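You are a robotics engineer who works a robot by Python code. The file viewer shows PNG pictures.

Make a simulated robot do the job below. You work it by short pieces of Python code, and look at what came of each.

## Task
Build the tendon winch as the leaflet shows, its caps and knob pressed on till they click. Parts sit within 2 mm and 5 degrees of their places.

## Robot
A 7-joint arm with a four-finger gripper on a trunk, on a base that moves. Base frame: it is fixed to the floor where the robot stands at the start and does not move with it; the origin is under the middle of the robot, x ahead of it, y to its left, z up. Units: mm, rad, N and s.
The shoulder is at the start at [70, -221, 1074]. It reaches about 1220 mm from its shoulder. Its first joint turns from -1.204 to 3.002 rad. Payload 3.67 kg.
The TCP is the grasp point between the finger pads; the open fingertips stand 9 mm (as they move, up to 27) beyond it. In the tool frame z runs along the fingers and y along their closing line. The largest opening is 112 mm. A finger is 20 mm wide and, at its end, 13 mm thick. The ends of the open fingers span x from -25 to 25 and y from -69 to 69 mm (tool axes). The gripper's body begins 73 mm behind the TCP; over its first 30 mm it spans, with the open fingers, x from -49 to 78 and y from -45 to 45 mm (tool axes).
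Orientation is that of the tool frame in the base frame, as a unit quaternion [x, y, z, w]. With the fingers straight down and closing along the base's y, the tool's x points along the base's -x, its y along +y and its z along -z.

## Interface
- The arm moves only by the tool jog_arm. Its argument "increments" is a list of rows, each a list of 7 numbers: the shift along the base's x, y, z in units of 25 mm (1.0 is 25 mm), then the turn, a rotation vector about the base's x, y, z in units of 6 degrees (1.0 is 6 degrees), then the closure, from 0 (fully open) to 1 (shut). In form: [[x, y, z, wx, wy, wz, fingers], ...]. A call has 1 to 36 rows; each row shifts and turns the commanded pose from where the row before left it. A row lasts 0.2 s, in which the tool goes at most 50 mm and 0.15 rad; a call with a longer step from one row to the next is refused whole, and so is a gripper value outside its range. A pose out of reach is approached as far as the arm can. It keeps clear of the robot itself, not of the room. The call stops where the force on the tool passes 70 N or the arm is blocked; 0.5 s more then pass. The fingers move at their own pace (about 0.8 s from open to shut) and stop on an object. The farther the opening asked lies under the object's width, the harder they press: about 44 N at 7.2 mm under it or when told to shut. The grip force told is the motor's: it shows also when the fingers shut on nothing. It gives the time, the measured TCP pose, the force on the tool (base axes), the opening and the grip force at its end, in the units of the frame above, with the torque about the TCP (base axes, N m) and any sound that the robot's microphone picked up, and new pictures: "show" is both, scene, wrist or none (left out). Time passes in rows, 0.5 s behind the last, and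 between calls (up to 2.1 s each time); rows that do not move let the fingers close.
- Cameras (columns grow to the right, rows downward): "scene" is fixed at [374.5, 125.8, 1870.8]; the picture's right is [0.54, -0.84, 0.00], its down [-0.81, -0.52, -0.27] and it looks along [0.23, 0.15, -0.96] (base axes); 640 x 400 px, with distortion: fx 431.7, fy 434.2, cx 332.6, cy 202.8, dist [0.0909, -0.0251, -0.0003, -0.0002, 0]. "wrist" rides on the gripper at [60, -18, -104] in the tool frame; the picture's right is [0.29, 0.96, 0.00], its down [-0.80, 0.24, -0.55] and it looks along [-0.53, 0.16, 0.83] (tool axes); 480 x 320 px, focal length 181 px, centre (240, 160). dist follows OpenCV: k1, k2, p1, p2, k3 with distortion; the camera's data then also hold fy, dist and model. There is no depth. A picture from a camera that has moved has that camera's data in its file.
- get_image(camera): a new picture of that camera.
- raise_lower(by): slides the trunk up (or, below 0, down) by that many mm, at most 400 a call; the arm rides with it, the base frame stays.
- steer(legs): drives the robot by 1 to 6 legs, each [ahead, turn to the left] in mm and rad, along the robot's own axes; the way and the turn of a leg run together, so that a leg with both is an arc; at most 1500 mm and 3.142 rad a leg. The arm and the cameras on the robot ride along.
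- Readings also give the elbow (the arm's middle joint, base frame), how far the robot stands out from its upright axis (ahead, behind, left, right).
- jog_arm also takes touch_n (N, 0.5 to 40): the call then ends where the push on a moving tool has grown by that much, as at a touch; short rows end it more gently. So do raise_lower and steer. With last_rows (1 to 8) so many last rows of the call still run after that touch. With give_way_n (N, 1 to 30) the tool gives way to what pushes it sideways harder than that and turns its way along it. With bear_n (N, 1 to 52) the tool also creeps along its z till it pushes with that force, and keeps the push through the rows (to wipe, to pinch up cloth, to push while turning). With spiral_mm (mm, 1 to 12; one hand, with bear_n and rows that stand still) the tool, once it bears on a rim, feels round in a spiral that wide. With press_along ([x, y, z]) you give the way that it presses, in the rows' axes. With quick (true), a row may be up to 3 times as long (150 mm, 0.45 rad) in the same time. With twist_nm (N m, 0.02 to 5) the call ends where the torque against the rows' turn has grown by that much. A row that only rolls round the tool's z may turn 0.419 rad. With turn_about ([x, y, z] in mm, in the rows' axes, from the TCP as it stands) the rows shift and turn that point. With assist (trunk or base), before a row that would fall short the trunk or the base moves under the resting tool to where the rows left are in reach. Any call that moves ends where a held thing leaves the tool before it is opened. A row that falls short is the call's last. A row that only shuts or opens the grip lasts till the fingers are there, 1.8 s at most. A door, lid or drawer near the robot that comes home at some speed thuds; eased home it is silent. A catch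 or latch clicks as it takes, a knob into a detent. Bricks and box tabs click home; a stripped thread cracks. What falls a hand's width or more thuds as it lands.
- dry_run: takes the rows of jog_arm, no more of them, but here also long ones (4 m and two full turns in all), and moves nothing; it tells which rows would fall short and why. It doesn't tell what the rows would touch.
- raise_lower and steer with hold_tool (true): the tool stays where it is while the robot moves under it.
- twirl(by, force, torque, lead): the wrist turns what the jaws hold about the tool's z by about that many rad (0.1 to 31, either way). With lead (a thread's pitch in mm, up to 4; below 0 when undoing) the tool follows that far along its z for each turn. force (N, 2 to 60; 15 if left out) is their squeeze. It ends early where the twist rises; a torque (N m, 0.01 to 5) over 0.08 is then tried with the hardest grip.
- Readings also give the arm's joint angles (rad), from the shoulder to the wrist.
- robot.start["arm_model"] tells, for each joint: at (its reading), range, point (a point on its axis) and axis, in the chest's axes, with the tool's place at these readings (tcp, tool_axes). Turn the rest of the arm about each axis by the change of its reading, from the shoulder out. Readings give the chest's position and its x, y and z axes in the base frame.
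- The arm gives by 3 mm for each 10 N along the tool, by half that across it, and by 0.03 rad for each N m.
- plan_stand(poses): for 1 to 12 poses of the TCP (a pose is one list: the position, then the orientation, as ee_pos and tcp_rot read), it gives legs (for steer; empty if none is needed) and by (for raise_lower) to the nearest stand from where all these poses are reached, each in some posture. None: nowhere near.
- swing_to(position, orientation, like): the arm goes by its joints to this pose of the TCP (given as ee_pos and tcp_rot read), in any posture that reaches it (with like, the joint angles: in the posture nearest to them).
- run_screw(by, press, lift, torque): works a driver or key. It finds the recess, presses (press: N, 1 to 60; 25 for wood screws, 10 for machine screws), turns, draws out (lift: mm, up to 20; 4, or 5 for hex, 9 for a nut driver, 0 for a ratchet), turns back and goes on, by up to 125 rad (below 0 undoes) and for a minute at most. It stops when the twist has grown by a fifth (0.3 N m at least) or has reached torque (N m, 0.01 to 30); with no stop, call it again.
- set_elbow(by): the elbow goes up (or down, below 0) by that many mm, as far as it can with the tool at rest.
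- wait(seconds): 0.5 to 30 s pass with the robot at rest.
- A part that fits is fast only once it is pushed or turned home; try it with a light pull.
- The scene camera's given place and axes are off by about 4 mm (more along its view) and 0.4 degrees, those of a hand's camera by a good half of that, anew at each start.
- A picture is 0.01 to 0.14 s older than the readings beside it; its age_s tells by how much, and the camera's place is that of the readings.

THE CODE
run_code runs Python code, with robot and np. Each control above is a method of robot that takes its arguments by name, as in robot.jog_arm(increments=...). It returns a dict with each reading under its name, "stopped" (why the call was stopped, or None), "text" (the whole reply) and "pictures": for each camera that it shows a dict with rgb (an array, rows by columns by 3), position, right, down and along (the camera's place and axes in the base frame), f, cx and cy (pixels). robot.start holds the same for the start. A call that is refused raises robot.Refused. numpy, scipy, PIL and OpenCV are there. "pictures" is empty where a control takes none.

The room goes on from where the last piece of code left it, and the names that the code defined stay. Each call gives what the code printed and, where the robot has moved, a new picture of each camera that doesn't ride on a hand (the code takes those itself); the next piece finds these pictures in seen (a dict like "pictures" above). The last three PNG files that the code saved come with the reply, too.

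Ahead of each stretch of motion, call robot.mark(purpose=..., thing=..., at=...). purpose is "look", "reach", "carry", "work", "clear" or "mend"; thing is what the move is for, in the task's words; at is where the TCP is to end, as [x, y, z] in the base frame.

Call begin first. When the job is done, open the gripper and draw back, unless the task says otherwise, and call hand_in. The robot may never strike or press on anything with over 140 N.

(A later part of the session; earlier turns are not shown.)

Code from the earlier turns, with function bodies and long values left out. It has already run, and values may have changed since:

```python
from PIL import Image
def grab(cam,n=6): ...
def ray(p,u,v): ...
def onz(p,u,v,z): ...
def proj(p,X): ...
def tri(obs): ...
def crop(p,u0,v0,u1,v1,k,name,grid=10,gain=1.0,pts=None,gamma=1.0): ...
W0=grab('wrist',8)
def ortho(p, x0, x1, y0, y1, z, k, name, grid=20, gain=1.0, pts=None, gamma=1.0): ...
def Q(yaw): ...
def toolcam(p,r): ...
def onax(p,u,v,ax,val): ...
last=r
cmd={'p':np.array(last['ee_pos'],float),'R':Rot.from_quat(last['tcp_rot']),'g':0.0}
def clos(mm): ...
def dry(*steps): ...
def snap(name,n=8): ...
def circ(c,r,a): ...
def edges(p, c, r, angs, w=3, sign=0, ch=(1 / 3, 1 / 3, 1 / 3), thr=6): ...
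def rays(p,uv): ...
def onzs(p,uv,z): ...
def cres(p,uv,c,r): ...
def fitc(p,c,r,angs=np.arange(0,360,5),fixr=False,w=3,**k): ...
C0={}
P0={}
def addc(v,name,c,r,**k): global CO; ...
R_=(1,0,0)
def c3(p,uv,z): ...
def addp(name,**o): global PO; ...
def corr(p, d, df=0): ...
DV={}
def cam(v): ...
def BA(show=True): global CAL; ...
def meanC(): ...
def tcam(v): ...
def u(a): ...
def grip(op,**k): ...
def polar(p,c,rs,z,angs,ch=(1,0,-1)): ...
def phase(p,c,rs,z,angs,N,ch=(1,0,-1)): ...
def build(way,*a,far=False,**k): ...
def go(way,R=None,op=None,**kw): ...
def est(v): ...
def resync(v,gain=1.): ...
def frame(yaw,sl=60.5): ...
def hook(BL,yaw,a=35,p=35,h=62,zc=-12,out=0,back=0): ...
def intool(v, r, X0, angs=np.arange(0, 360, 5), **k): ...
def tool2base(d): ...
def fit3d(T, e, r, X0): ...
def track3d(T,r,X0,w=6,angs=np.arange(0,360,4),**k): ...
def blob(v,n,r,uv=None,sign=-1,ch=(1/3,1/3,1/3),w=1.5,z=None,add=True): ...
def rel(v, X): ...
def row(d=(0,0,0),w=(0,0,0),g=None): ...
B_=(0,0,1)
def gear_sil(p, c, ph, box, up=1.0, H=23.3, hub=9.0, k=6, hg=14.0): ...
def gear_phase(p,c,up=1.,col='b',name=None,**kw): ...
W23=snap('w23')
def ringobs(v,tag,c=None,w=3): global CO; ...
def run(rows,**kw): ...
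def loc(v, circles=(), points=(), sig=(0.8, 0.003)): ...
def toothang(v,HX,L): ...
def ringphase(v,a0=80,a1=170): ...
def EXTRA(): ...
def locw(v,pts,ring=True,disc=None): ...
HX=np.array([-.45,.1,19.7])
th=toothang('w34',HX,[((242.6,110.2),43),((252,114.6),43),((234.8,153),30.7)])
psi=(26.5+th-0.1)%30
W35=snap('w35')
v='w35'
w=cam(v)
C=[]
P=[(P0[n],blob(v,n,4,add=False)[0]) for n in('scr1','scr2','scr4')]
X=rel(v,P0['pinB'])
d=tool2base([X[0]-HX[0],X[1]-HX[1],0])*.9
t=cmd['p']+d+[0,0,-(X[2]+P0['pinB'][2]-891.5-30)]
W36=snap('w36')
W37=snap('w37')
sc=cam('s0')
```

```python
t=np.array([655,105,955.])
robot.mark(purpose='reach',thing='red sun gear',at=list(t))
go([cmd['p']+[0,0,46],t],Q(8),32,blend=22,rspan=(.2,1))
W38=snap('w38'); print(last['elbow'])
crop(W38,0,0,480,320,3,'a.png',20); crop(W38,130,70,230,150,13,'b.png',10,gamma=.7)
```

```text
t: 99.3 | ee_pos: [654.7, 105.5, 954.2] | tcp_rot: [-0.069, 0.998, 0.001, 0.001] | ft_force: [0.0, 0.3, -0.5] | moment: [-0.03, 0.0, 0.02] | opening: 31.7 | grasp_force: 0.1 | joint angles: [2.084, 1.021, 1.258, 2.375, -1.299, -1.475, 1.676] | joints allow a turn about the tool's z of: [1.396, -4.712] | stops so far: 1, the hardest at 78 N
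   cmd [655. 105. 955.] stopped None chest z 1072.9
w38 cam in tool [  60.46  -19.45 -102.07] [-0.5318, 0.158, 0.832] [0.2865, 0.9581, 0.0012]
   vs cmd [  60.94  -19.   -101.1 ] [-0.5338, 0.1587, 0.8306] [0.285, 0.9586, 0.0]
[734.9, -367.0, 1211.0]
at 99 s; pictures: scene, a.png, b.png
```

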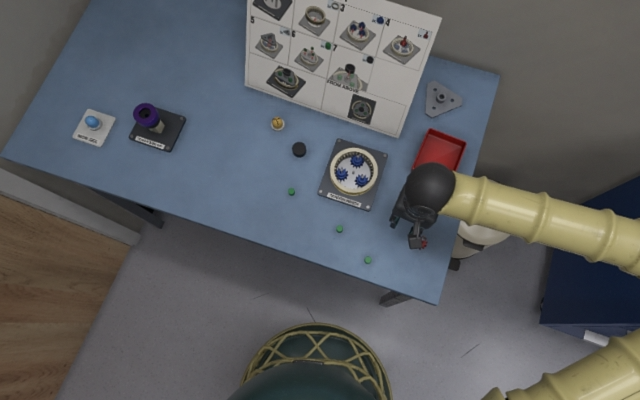

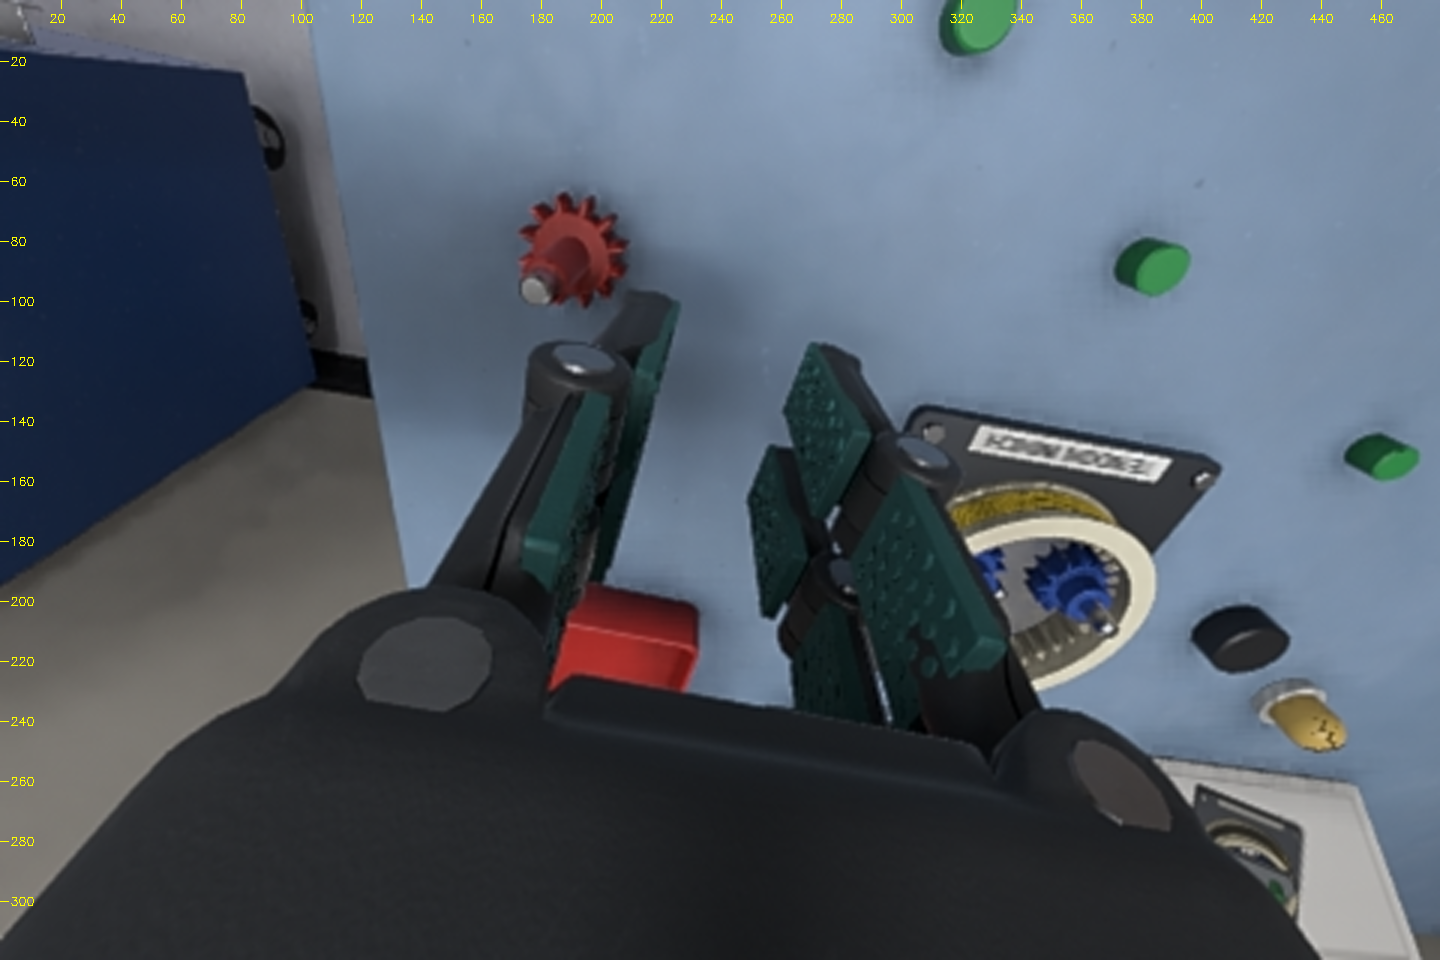

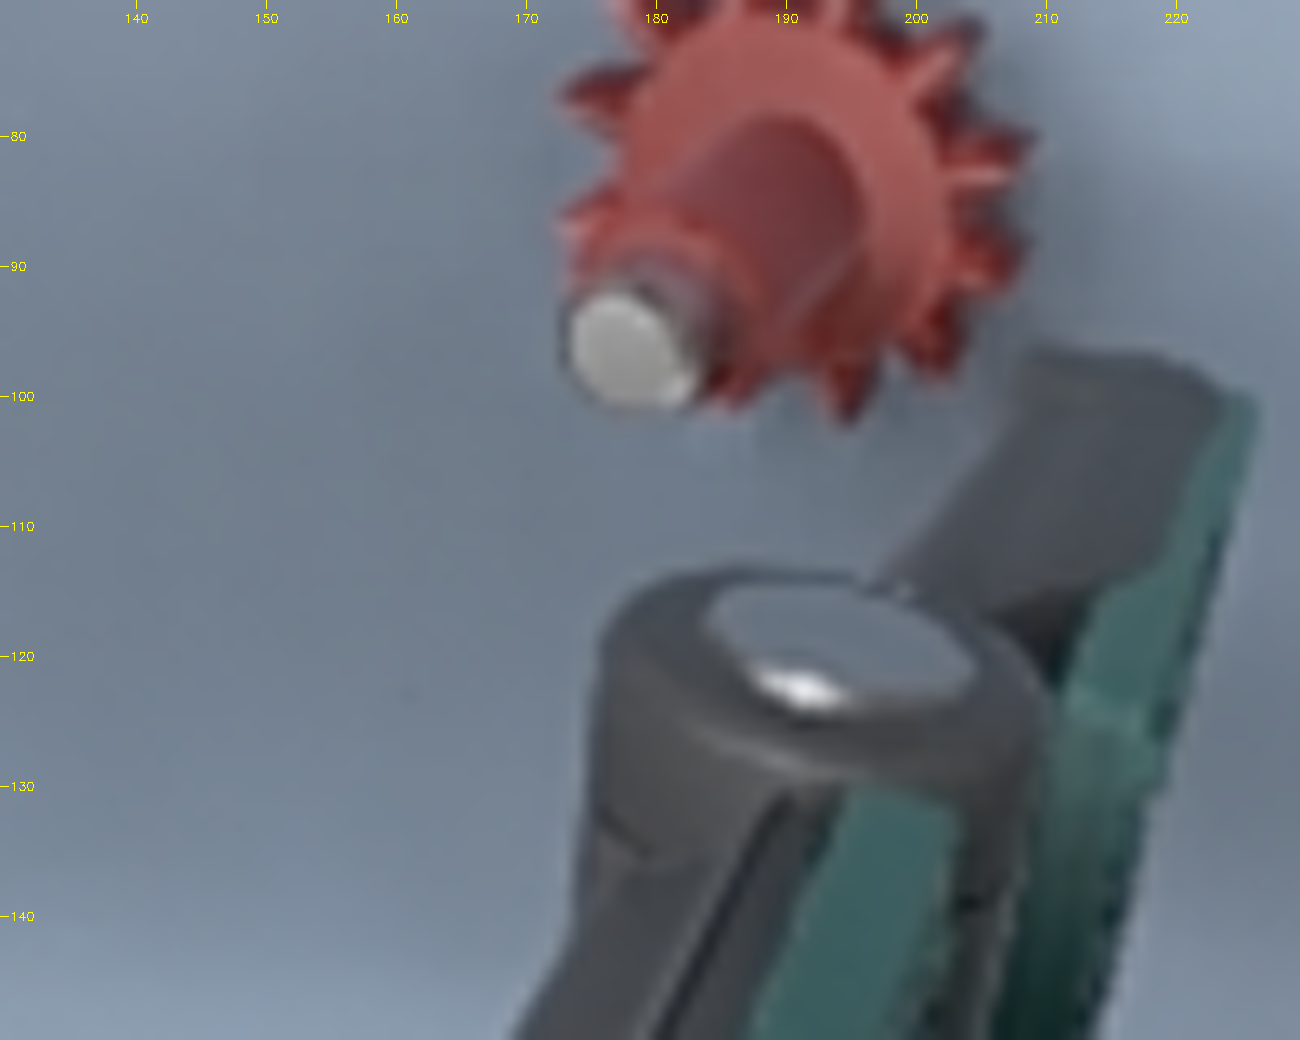

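```python
addp('sun',s0=(423.6,237.7),w0=(290.3,91.7),w38=(177.7,96.4))
addp('cap2',s0=(339,228.2),w0=(372.8,76.6),w38=(385.6,89.6)); addp('cap1',s0=(367.6,259.3),w0=(343.2,48.6))
addp('scr1',w38=(311.2,143.8)); addp('pinB',w38=(368.6,209.5))
MC=meanC(); BA(False); print(P0['sun'],P0['cap1'],P0['cap2'],DV['w38'])
w=cam('w38'); S_=P0['sun']
c1,r1,e1=fitc(w,np.r_[S_[:2],872],12,sign=-1,ch=R_,w=2,angs=np.r_[np.arange(30,270,5)],thr=3)
c2,r2,e2=fitc(w,np.r_[S_[:2],872],6.3,sign=1,ch=R_,w=2,angs=np.r_[np.arange(70,230,5)],thr=3)
gear_phase(w,np.r_[c1[:2],902.],col='r',H=44,hub=6.2,name='c.png')
crop(W38,165,58,215,108,22,'a.png',10,gamma=.7,pts=proj(w,np.vstack([circ(np.r_[c1[:2],z],r_,np.arange(0,360,10)) for r_,z in [(6.2,872),(6.2,902),(3,S_[2])]])))
crop(W38,300,70,480,240,7,'b.png',10,gamma=.7,pts=proj(w,np.array([P0[n] for n in('cap2','cap3','scr1','scr2','pinB','pinA','knob')])))
```

```text
[650.    51.87 913.08] [547.55 132.72 870.67] [574.75 228.36 868.44] [ 0.19  0.71 -1.33 -0.25  0.27  0.02]
fit [650.09  52.07 872.  ] 12.3 n 46 med 0.25
fit [650.1  52.1 872. ] 5.8 n 30 med 0.09
phase 1.3 argmin 1.0 87.3 218.4
at 99 s; pictures: c.png, a.png, b.png
```

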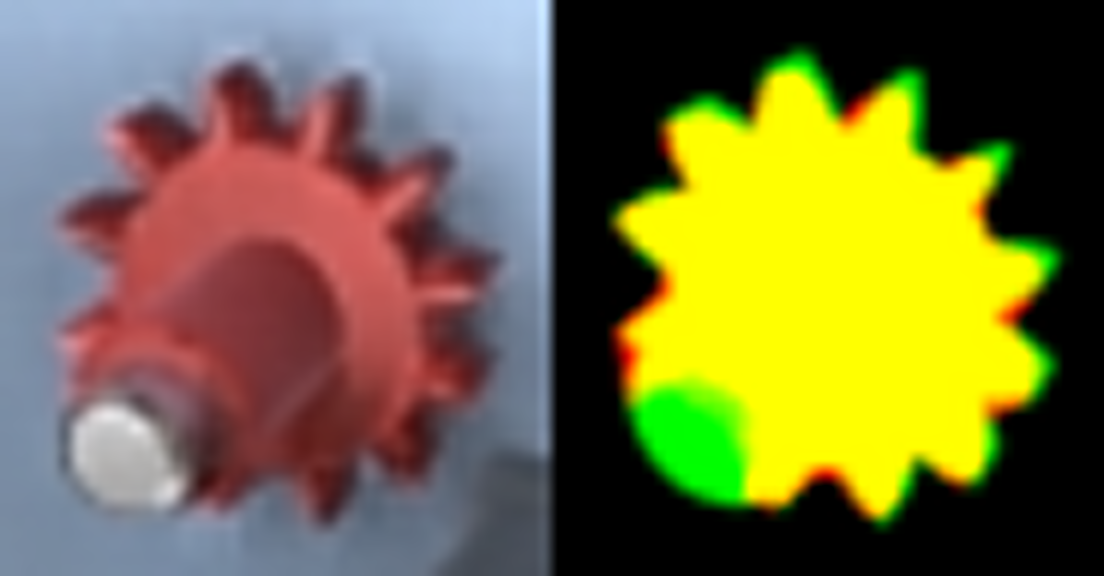

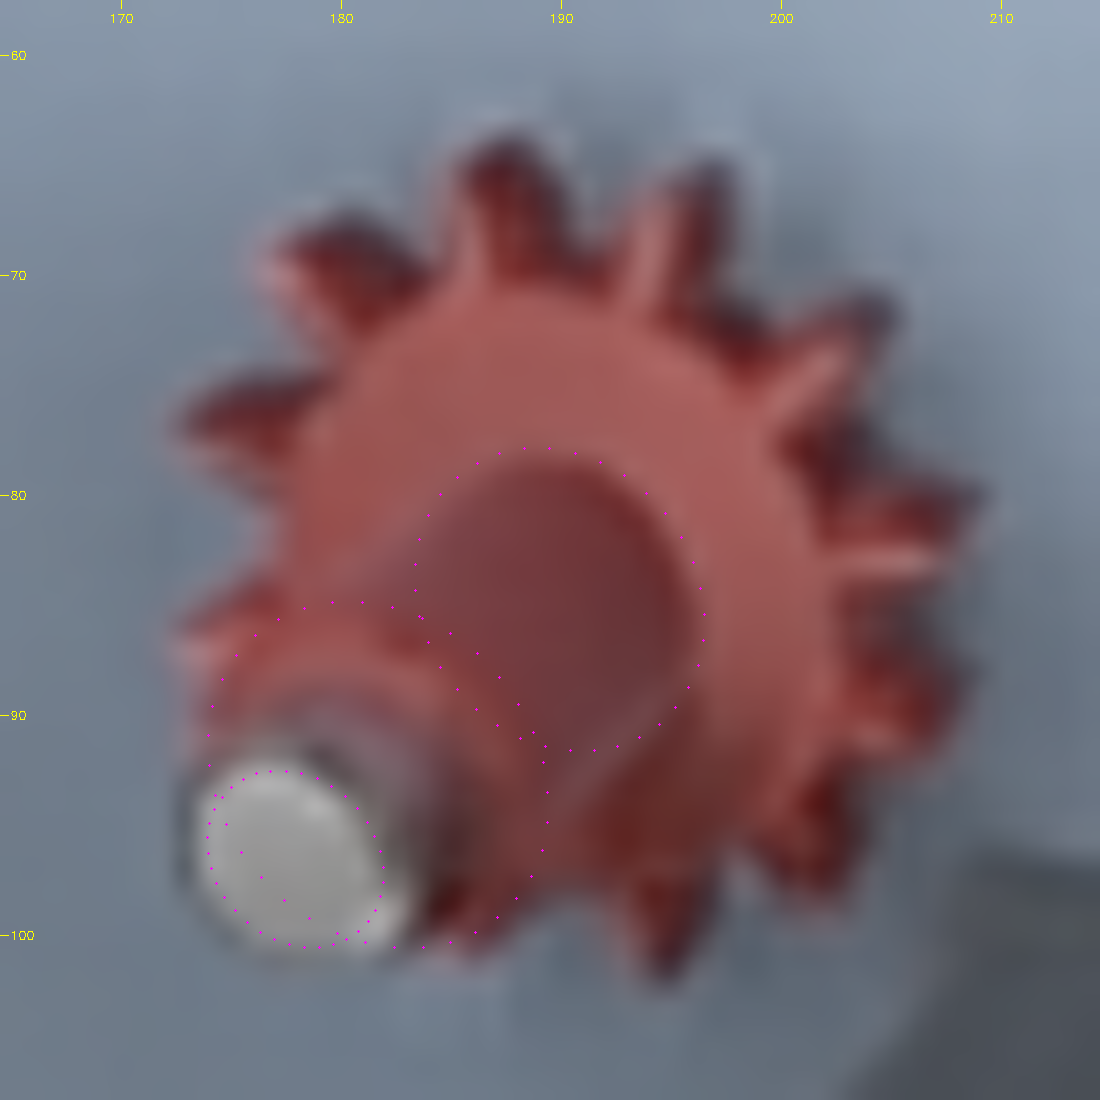

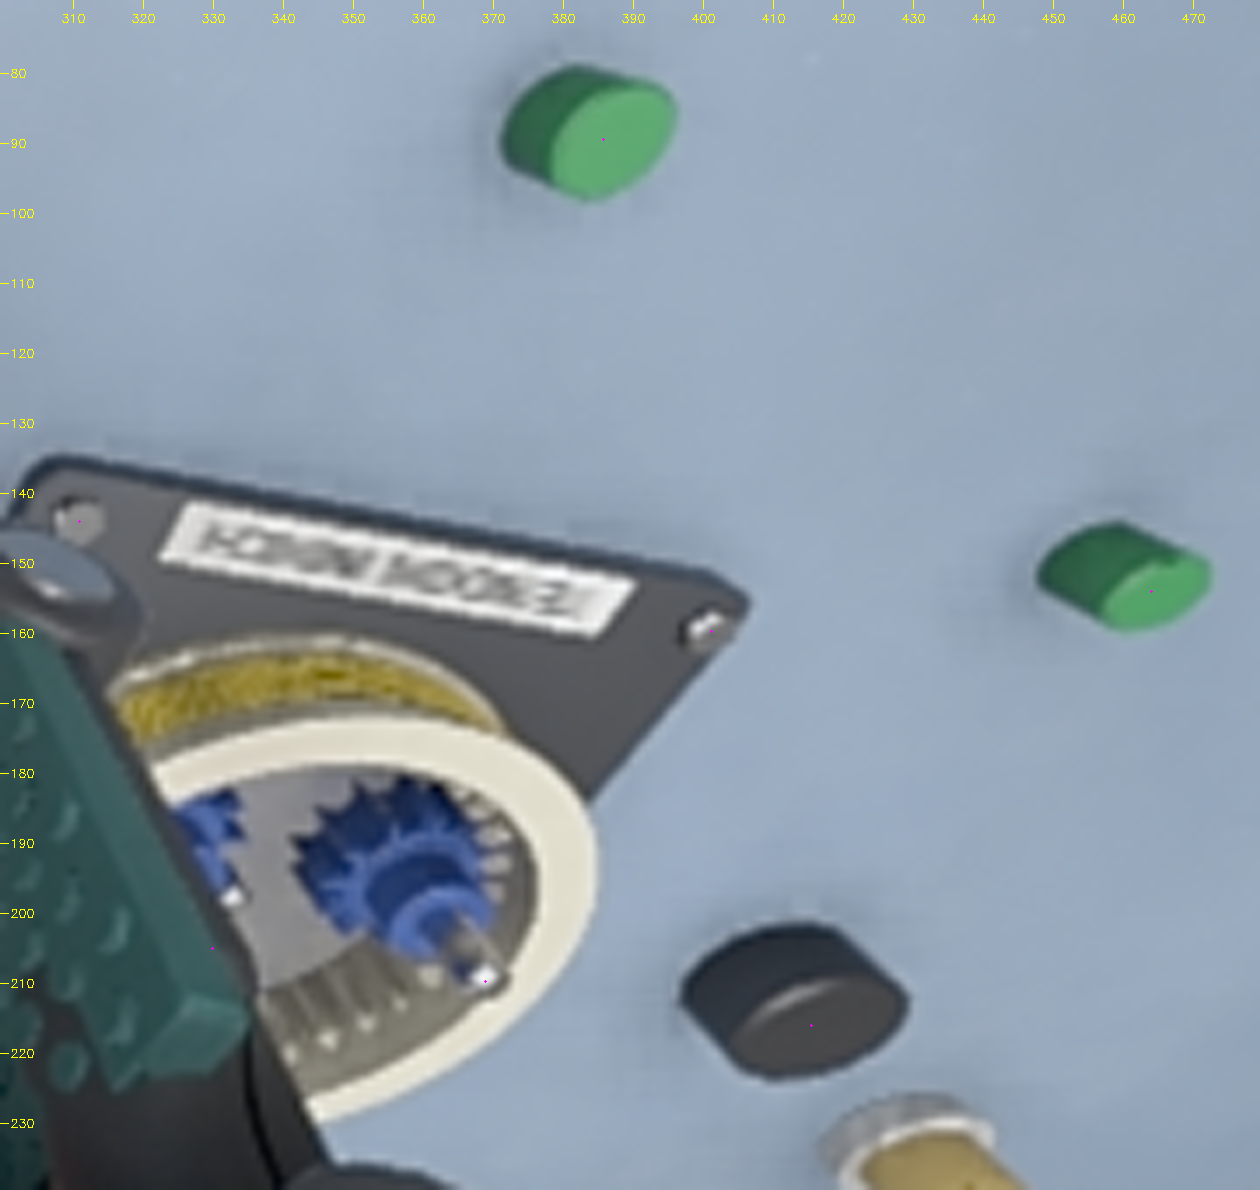

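```python
t=np.array([650.1,52.0,945.])
robot.mark(purpose='reach',thing='red sun gear',at=list(t))
go([t+[0,3,9],t],Q(-1),28,blend=8,vmax=20)
W39=snap('w39'); v='w39'
q,e=blob(v,'sun',3.,w=3); MC=meanC(); BA(False); X=rel(v,P0['sun']); print(P0['sun'],X)
c1,r1,e1=fitc(cam(v),np.r_[P0['sun'][:2],872.3],5.9,sign=1,ch=R_,w=2,angs=np.r_[np.arange(110,280,5)],thr=2); print(rel(v,c1))
gear_phase(cam(v),np.r_[P0['sun'][:2],904.],col='r',H=45,hub=6)
crop(W39,200,80,290,170,11,'a.png',10,gamma=.6,pts=np.vstack([e,e1]))
```

```text
t: 100.8 | ee_pos: [650.5, 50.4, 944.1] | tcp_rot: [0.009, 1.0, 0.001, 0.0] | ft_force: [-0.4, -0.2, -0.3] | moment: [0.0, -0.03, 0.01] | opening: 28.9 | grasp_force: 0.0 | joint angles: [2.101, 1.157, 1.234, 2.447, -1.321, -1.511, 1.777] | joints allow a turn about the tool's z of: [1.222, -4.712] | stops so far: 1, the hardest at 78 N
   cmd [650.1  52.  945. ] stopped None chest z 1074.4
w39 cam in tool [  61.39  -17.8  -104.33] [-0.5298, 0.1576, 0.8334] [0.2857, 0.9583, 0.0004]
   vs cmd [  60.97  -19.57 -103.4 ] [-0.5299, 0.159, 0.8331] [0.2852, 0.9585, -0.0015]
fit [649.75  52.51 913.08] 2.99 n 9 med 0.08
[649.86  52.08 913.32] [ 0.    1.28 32.03]
fit [648.29  52.16 872.3 ] 5.07 n 32 med 0.1
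[ 1.53  1.31 73.06]
phase 1.0 argmin 1.0 102.6 201.2
at 101 s; pictures: scene, a.png
```

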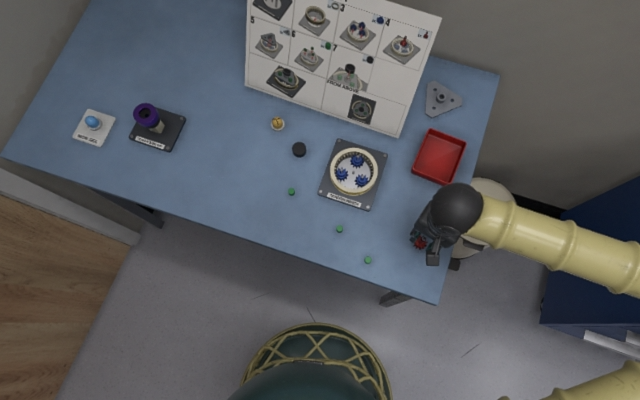

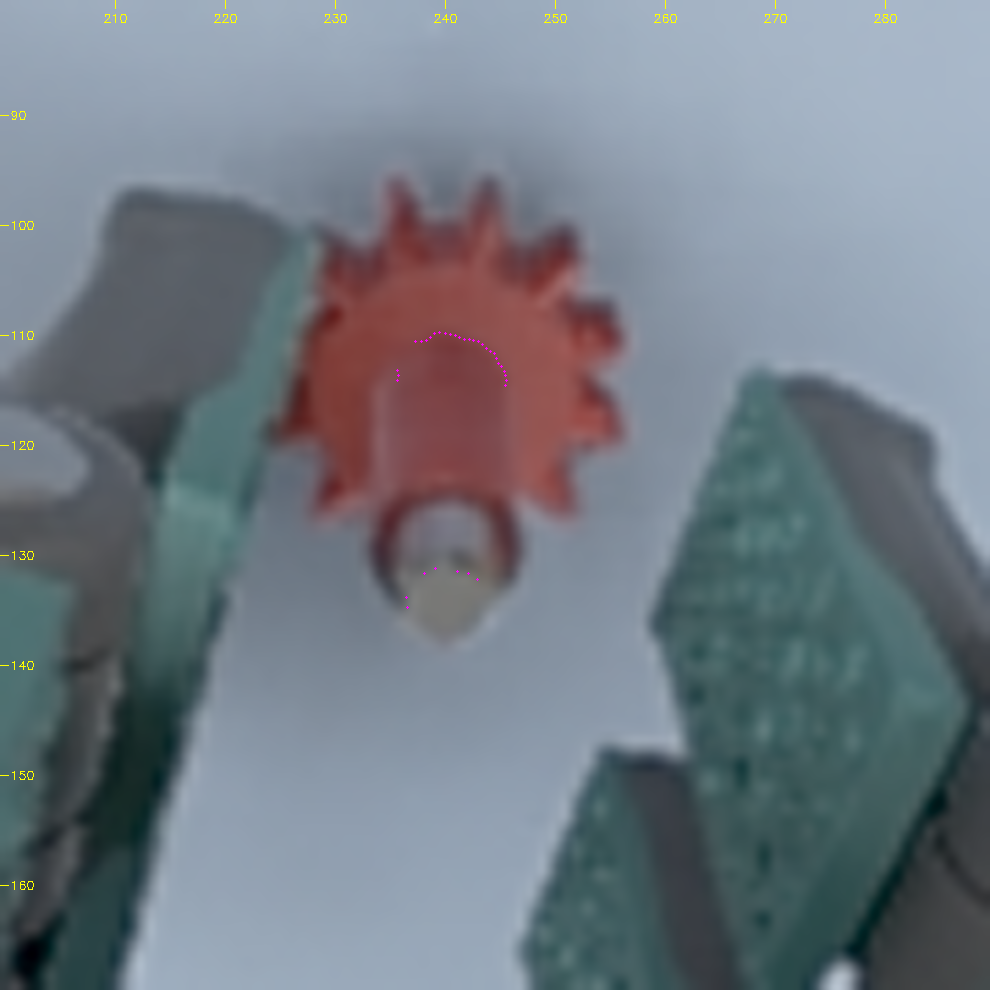

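```python
X=rel(v,onz(cam(v),240,134.6,913.3)); print(X); assert np.abs(X[:2]).max()<2.5
d=tool2base([X[0]+.3,X[1],0])*.85; t=cmd['p']+[d[0],d[1],-25.8]
robot.mark(purpose='reach',thing='red sun gear',at=list(t))
r=go([t],None,20,vmax=8,touch_n=4)
W40a=snap('w40a')
if not r['stopped']: grip(2.5)
W40=snap('w40'); T=tcam('w40')
mod=lambda c,z0: np.vstack([circ([c[0],c[1],z0+dz],r_,np.arange(0,360,10)) for r_,dz in [(3,0),(6,9.3),(6,41),(17.2,54.5)]])
a=crop(W40a,210,85,275,170,11,None,10,gamma=.6,pts=proj(T,mod([0,0],6.2))); b_=crop(W40,210,85,275,170,11,None,10,gamma=.6,pts=proj(T,mod([0,0],6.2))); Image.fromarray(np.hstack([a,b_])).save('a.png')
```

```text
[-0.1   1.26 32.06]
t: 102.5 | ee_pos: [649.8, 52.8, 918.7] | tcp_rot: [0.009, 1.0, 0.001, -0.001] | ft_force: [-0.4, -0.7, -0.2] | moment: [0.0, 0.0, 0.03] | opening: 21.7 | grasp_force: 0.0 | joint angles: [2.072, 1.152, 1.199, 2.456, -1.375, -1.475, 1.785] | joints allow a turn about the tool's z of: [1.222, -4.712] | stops so far: 1, the hardest at 78 N
   cmd [649.95  53.07 919.2 ] stopped None chest z 1074.4
w40a cam in tool [  60.2   -17.58 -104.11] [-0.5303, 0.1609, 0.8324] [0.2898, 0.957, -0.0003]
   vs cmd [  60.14  -18.02 -103.7 ] [-0.5287, 0.1623, 0.8331] [0.2892, 0.9572, -0.0028]
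t: 103.5 | ee_pos: [651.0, 52.2, 919.3] | tcp_rot: [0.01, 1.0, -0.002, 0.001] | ft_force: [0.1, 0.4, 0.2] | mean force: [-0.04, 0.1, -0.01] | moment: [0.02, 0.0, 0.03] | opening: 3.7 | grasp_force: 41.5 | joint angles: [2.075, 1.148, 1.196, 2.456, -1.377, -1.48, 1.789] | joints allow a turn about the tool's z of: [1.222, -4.712] | stops so far: 1, the hardest at 78 N
   cmd [649.95  53.07 919.2 ] stopped None chest z 1074.4
w40 cam in tool [  60.44  -18.53 -103.15] [-0.5314, 0.1599, 0.832] [0.2895, 0.9571, 0.001]
   vs cmd [  59.63  -18.82 -103.2 ] [-0.5335, 0.1552, 0.8315] [0.2871, 0.9578, 0.0054]
at 103 s; pictures: scene, a.png
```

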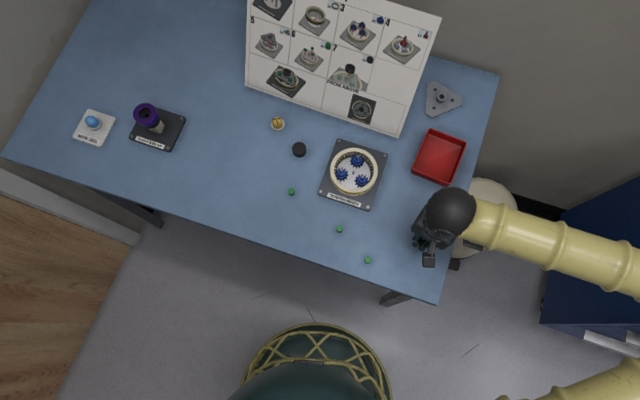

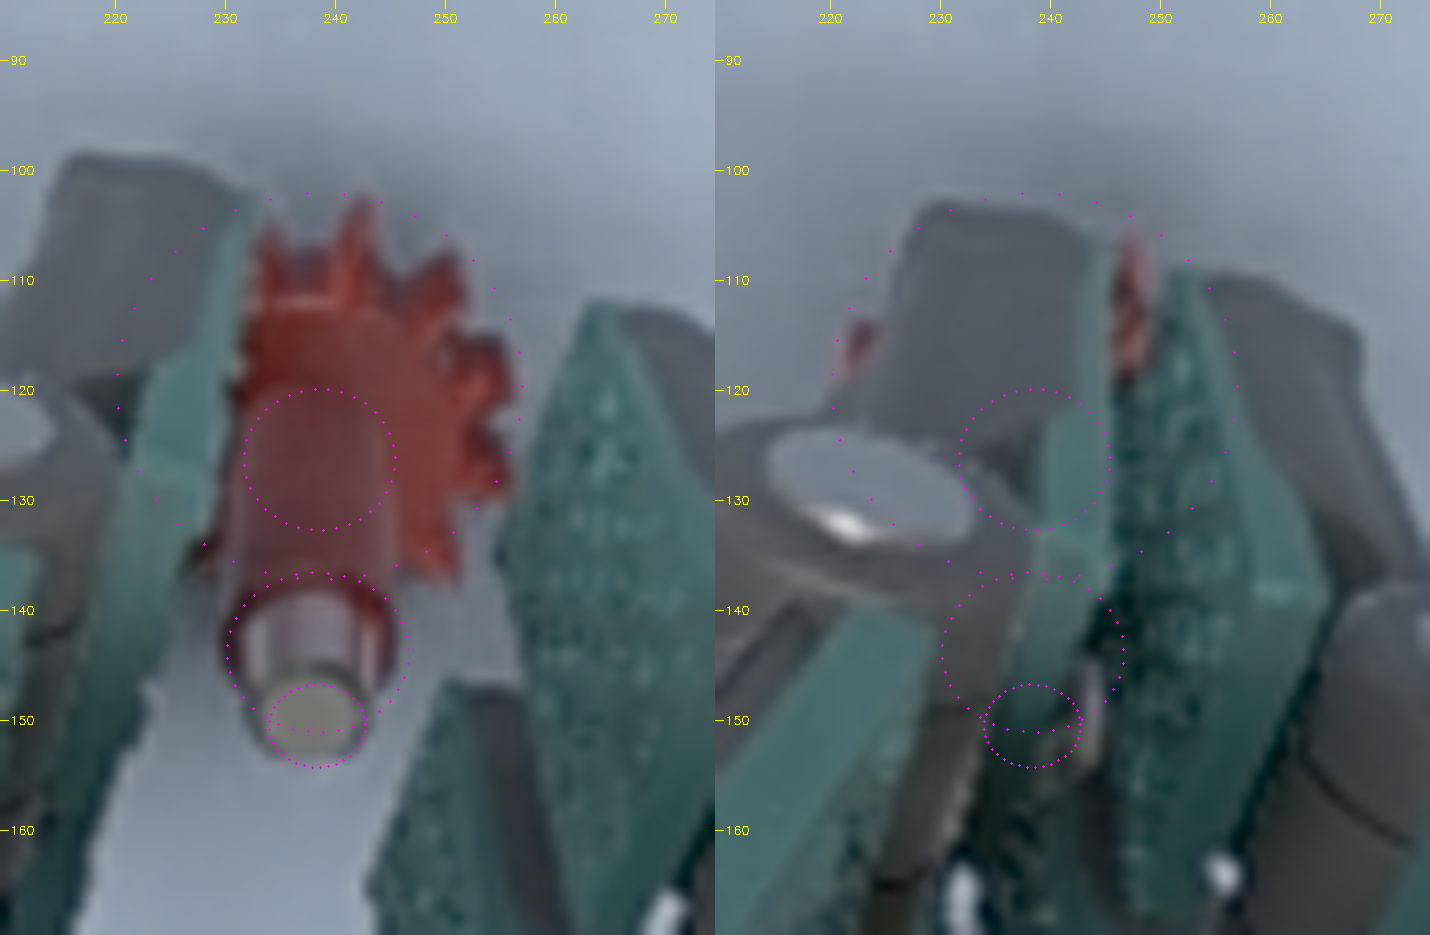

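```python
HX=np.array([-.65,.1,6.2])
th=toothang('w40',HX,[((247.4,105.8),60.5)]); print(th, toothang('w40a',np.array([.2,-.2,6.2]),[((242.5,102.5),60.5),((250.5,107),60.5)]))
psi=(16.1+th+10)%30-10; print(psi); assert -5<psi<8
t=np.r_[P0['stub'][:2],976.]-Q(psi).apply([HX[0],HX[1],0]); assert np.linalg.norm(t-[709,273.7,976])<2
robot.mark(purpose='carry',thing='red sun gear',at=list(t))
r=go([cmd['p']+[0,0,62],t+[-12,-45,12],t+[0,0,8],t-[0,0,26]],Q(psi),blend=25,vmax=24)
W41=snap('w41'); v='w41'
w=cam(v)
crop(W41,110,0,380,220,5,'a.png',10,gamma=.8,pts=proj(w,np.vstack([P0[n] for n in('pinA','pinB','pinC','stub','scr1','scr2','scr3','scr4')])))
a=crop(W40,210,85,275,170,11,None,10,gamma=.6,pts=proj(T,mod(HX,6.2))); b_=crop(W41,210,85,275,170,11,None,10,gamma=.6,pts=proj(T,mod(HX,6.2))); Image.fromarray(np.hstack([a,b_])).save('b.png')
```

```text
tooth 16.7 11.8
tooth 17.0 -4.5
tooth 16.6 23.8
11.83013842360439 24.63287301380172
-2.06986157639561
t: 107.9 | ee_pos: [709.2, 273.6, 949.1] | tcp_rot: [0.017, 1.0, -0.002, 0.001] | ft_force: [0.3, 0.4, -0.1] | moment: [-0.01, -0.01, 0.01] | opening: 3.3 | grasp_force: 41.7 | joint angles: [2.002, 0.675, 1.264, 2.037, -1.283, -1.407, 1.831] | joints allow a turn about the tool's z of: [1.222, -4.887] | stops so far: 1, the hardest at 78 N
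   cmd [708.93 273.73 950.  ] stopped None chest z 1073.2
w41 cam in tool [  59.68  -19.26 -103.25] [-0.5308, 0.158, 0.8327] [0.2872, 0.9579, 0.0013]
   vs cmd [  59.58  -19.09 -102.3 ] [-0.5322, 0.1558, 0.8322] [0.2893, 0.9573, 0.0057]
at 108 s; pictures: scene, a.png, b.png
```

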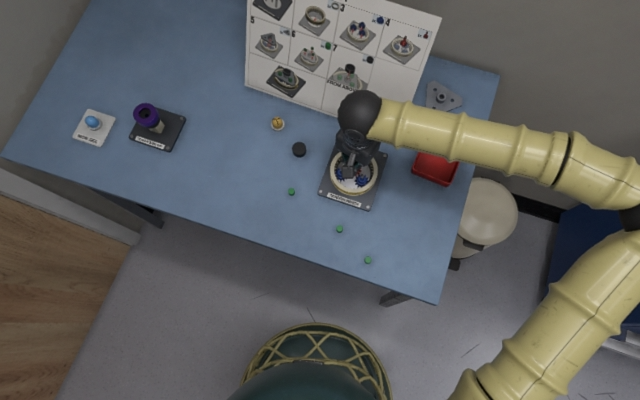

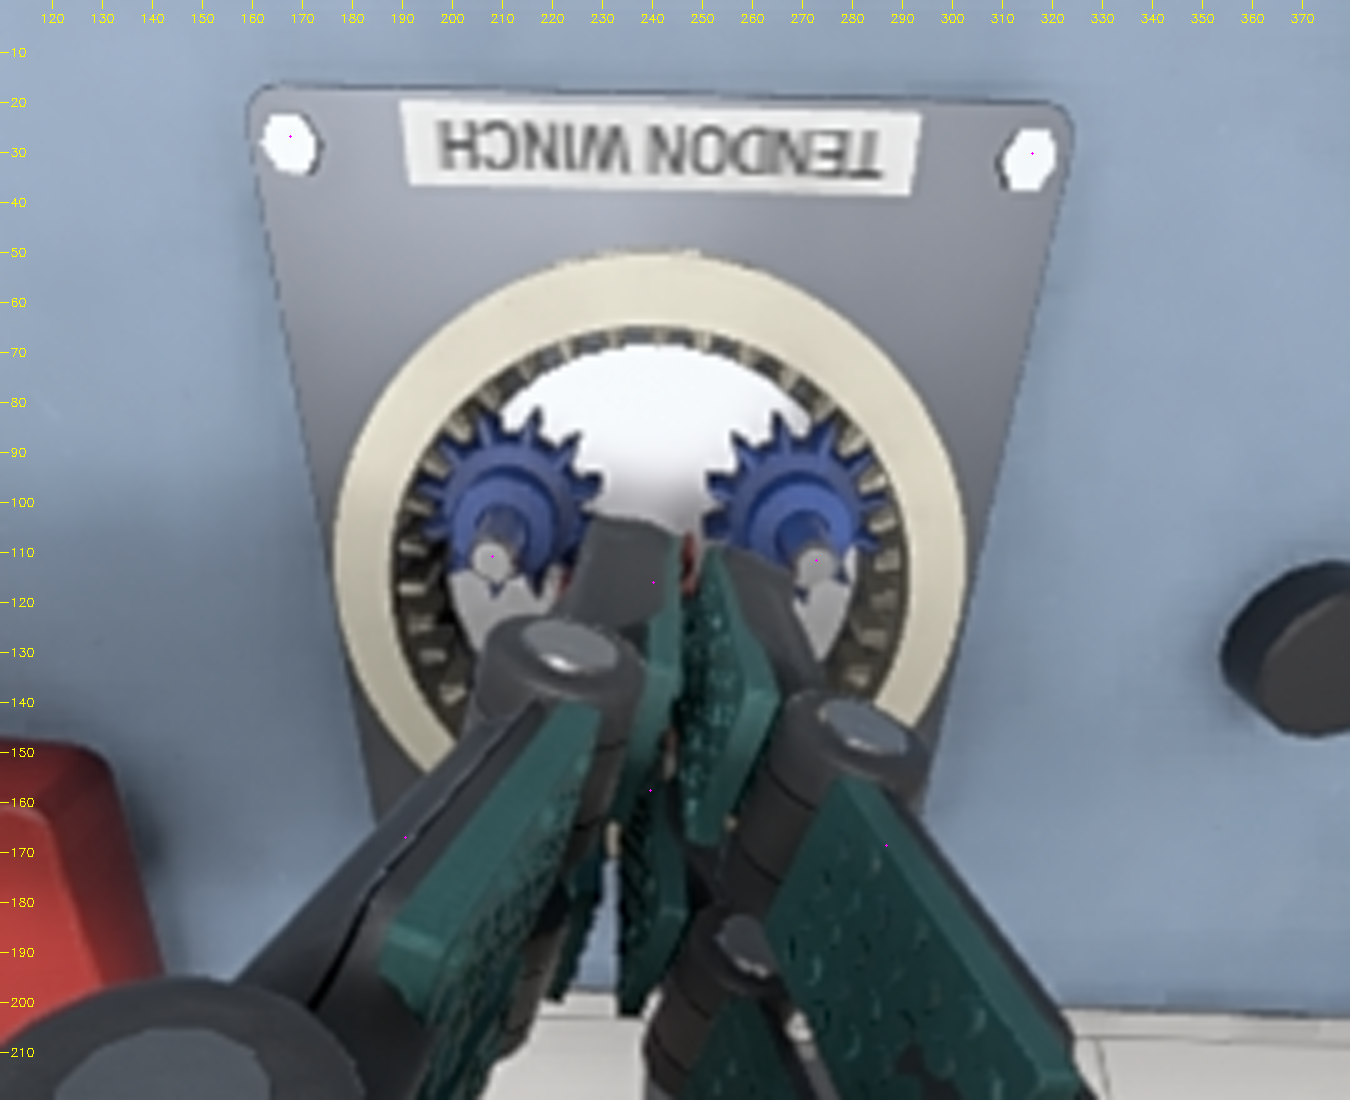

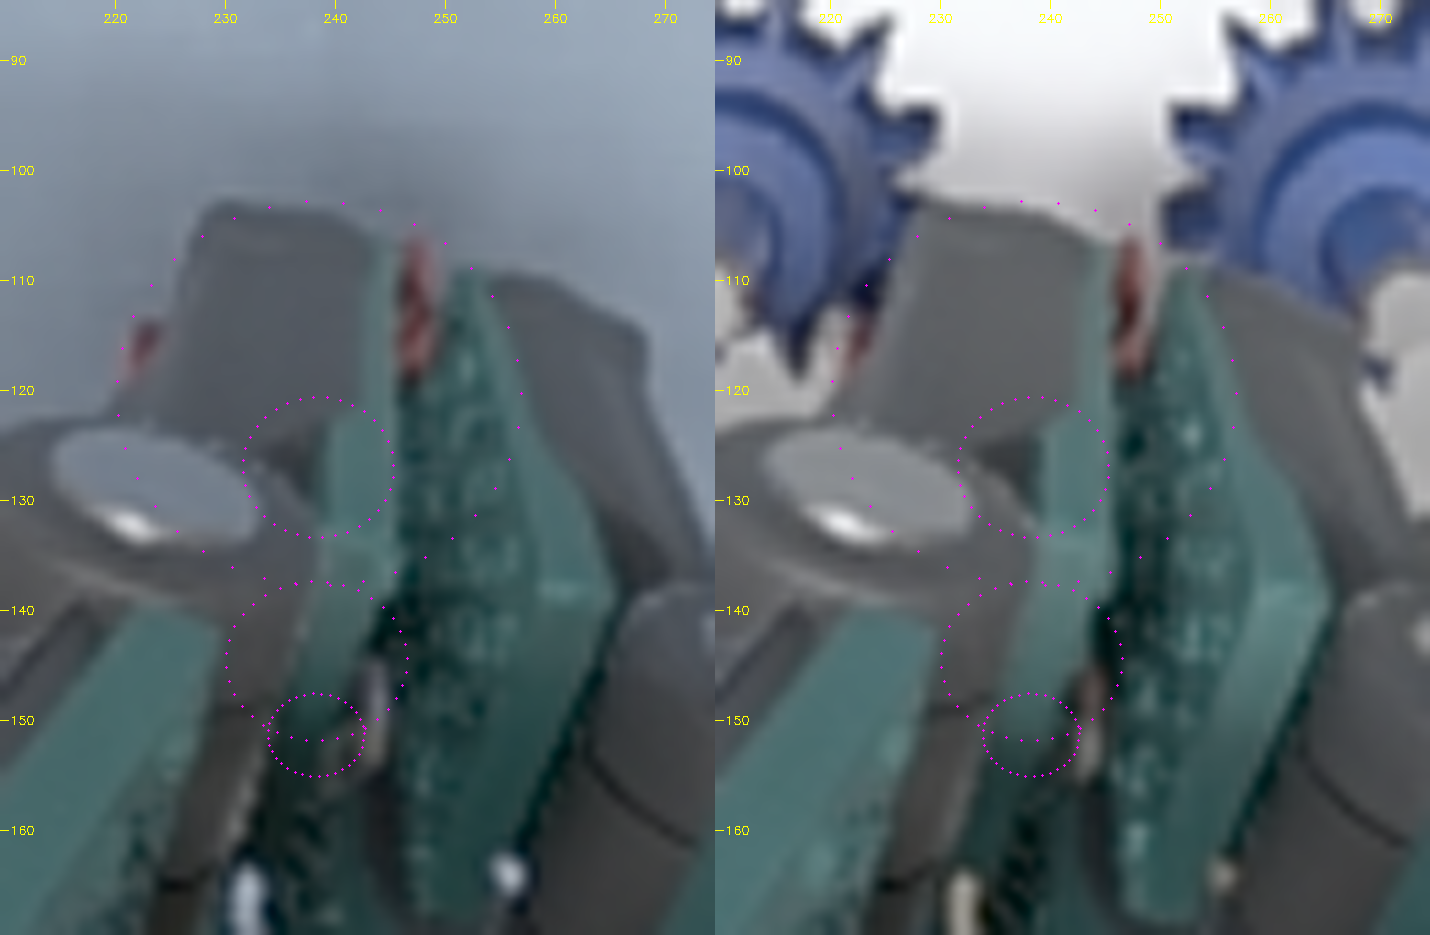

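```python
C,P=locw(v,['scr1','scr2'],ring=False)
P+=[(P0[n],blob(v,n,2.9,add=False,w=1.2)[0]) for n in('pinA','pinB')]
loc(v,C,P); X=rel(v,P0['stub']); print('stub in tool',X)
c,_,_=fitc(cam(v),C0['rwo'][:3],47.6,fixr=True,sign=1,ch=B_)
gear_phase(cam(v),np.r_[P0['pinA'][:2],891.7]);gear_phase(cam(v),np.r_[P0['pinB'][:2],891.7])
assert np.abs(X[:2]).max()<3
d=tool2base([X[0]-HX[0],X[1]-HX[1],0])*.8; d[2]=0; dz=X[2]-(908.1-P0['stub'][2])-29.7; t=cmd['p']+d+[0,0,-dz]; print(d,dz)
robot.mark(purpose='carry',thing='red sun gear',at=list(t))
r=go([cmd['p']+d+[0,0,-.8],t],vmax=2,touch_n=8,blend=.5)
W42=snap('w42')
crop(W42,150,20,350,190,6,'a.png',10,gamma=.8)
```

```text
fit [656.57 198.83 869.  ] 4.01 n 24 med 0.17
fit [628.05 315.7  868.43] 4.12 n 24 med 0.12
loc w41 [ 0.15 -0.5  -0.35  0.15  0.01  0.06] 0.5
fit [701.09 245.07 907.85] 2.96 n 24 med 0.13
fit [689.21 295.85 906.75] 3.05 n 20 med 0.15
loc w41 [ 0.06 -0.67 -0.22  0.14  0.04  0.05] 1.7
stub in tool [-0.16  1.47 71.82]
fit [709.92 273.31 890.97] 47.6 n 52 med 0.11
phase 29.3 argmin 0.0 211.1 294.4
phase 25.7 argmin 26.0 210.8 314.8
[-0.35  1.11  0.  ] 11.200603535745987
t: 110.2 | ee_pos: [708.8, 275.8, 942.2] | tcp_rot: [0.017, 1.0, -0.002, 0.001] | ft_force: [0.2, -0.8, 0.4] | moment: [0.01, -0.01, -0.02] | opening: 3.3 | grasp_force: 41.5 | joint angles: [2.0, 0.67, 1.253, 2.037, -1.29, -1.395, 1.833] | joints allow a turn about the tool's z of: [1.222, -4.887] | stops so far: 1, the hardest at 78 N | stopped in row 9: the force on the tool changed by as much as was asked; the commanded pose now lies on the row's line, as far along as the tool got
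   cmd [708.58 274.83 938.8 ] stopped stopped in row 9: the force on the tool changed by as much as was asked; the commanded pose now lies on the row's line, as far along as the tool got chest z 1073.2
   cmd on line [708.58 274.83 942.19]
w42 cam in tool [  60.77  -19.49 -103.15] [-0.5323, 0.1565, 0.832] [0.2856, 0.9584, 0.0024]
   vs cmd [  60.76  -18.24 -103.11] [-0.5337, 0.1544, 0.8315] [0.2877, 0.9577, 0.0068]
at 110 s; pictures: scene, a.png
```

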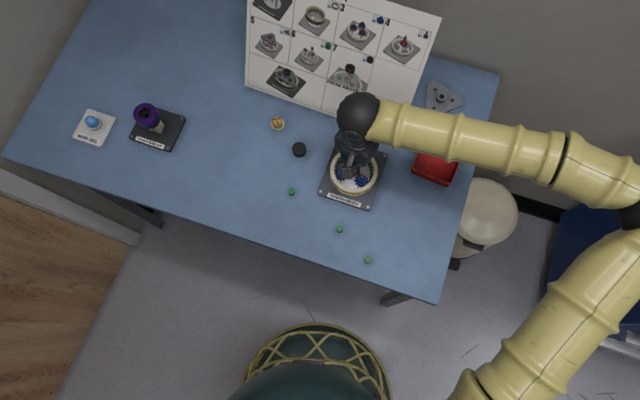

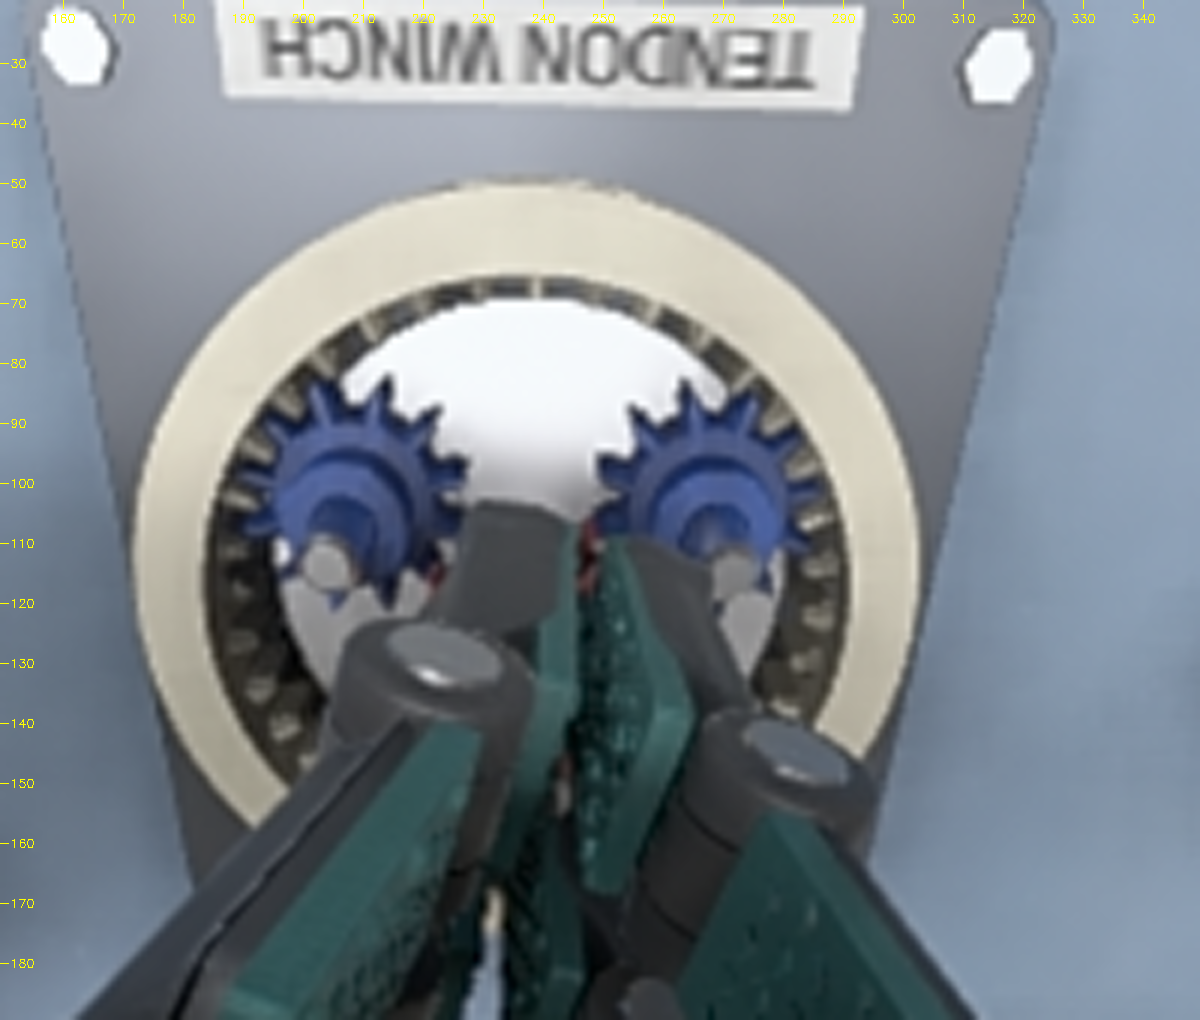

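```python
def locs(v,pins=('pinA','pinB'),scr=('scr1','scr2')):
    C,P=locw(v,list(scr),ring=False)
    P+=[(P0[n],blob(v,n,2.9,add=False,w=1.2)[0]) for n in pins]
    loc(v,C,P)
v='w42'; locs(v); X=rel(v,P0['stub']); print('stub in tool',X)
T=tcam(v)
crop(W42,190,70,295,165,12,'a.png',10,gamma=.6,pts=proj(T,np.vstack([circ([HX[0],HX[1],60.5],r_,np.arange(11.8,360,30)) for r_ in (13,14,15,16,17)])))
```

```text
fit [655.37 198.85 869.  ] 4.07 n 24 med 0.13
fit [627.09 315.54 868.43] 4.06 n 24 med 0.21
loc w42 [ 0.02  0.23 -0.14 -0.03  0.04 -0.04] 0.1
fit [700.7  244.96 907.85] 2.86 n 24 med 0.11
fit [688.77 295.81 906.75] 2.64 n 16 med 0.15
loc w42 [-0.09  0.43 -0.12  0.04  0.07 -0.04] 1.7
stub in tool [-0.33 -0.53 65.5 ]
at 110 s; pictures: a.png
```

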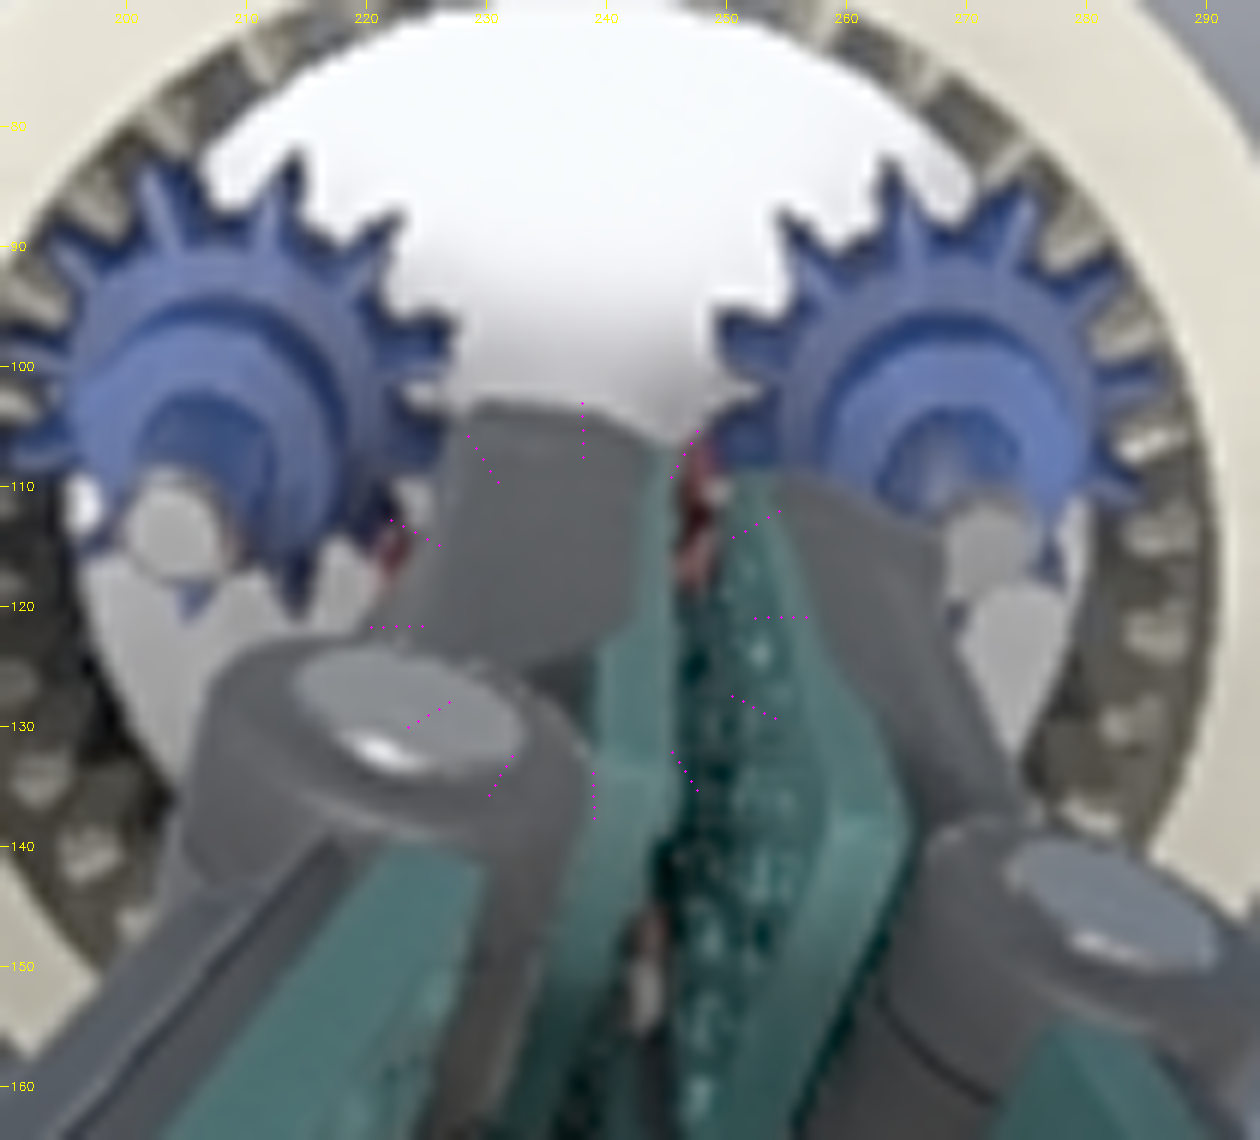

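```python
d=tool2base([.2,-.5,0]); d[2]=0
r=run([row(d+[0,0,.3]),row(),row([0,0,-1.2]),row([0,0,-1.3]),row([0,0,-1.3]),row(),row(),row()])
W43=snap('w43'); v='w43'; locs(v); X=rel(v,P0['stub']); print('stub in tool',X)
crop(W43,190,70,295,165,10,'a.png',10,gamma=.6)
```

```text
t: 111.9 | ee_pos: [707.8, 274.0, 938.7] | tcp_rot: [0.017, 1.0, -0.002, 0.001] | ft_force: [0.6, 0.3, 0.1] | mean force: [0.27, 0.02, -0.36] | moment: [-0.03, -0.01, 0.03] | opening: 3.3 | grasp_force: 42.0 | joint angles: [1.998, 0.672, 1.248, 2.042, -1.293, -1.389, 1.834] | joints allow a turn about the tool's z of: [1.222, -4.887] | stops so far: 1, the hardest at 78 N
   cmd [708.36 274.34 938.69] stopped None chest z 1073.3
w43 cam in tool [  58.3   -18.71 -102.55] [-0.5313, 0.1573, 0.8326] [0.2873, 0.9579, 0.0023]
   vs cmd [  59.02  -18.78 -102.51] [-0.5326, 0.1551, 0.8321] [0.2894, 0.9573, 0.0067]
fit [657.53 199.32 869.  ] 3.97 n 24 med 0.22
fit [629.24 315.9  868.43] 3.96 n 24 med 0.14
loc w43 [ 0.12 -0.97 -1.12  0.33  0.05 -0.01] 2.2
fit [700.81 245.08 907.85] 2.81 n 24 med 0.1
fit [688.98 295.9  906.75] 2.82 n 22 med 0.15
loc w43 [-0.06 -0.9  -1.04  0.38  0.1   0.  ] 3.9
stub in tool [-1.15  0.94 61.14]
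at 112 s; pictures: scene, a.png
```

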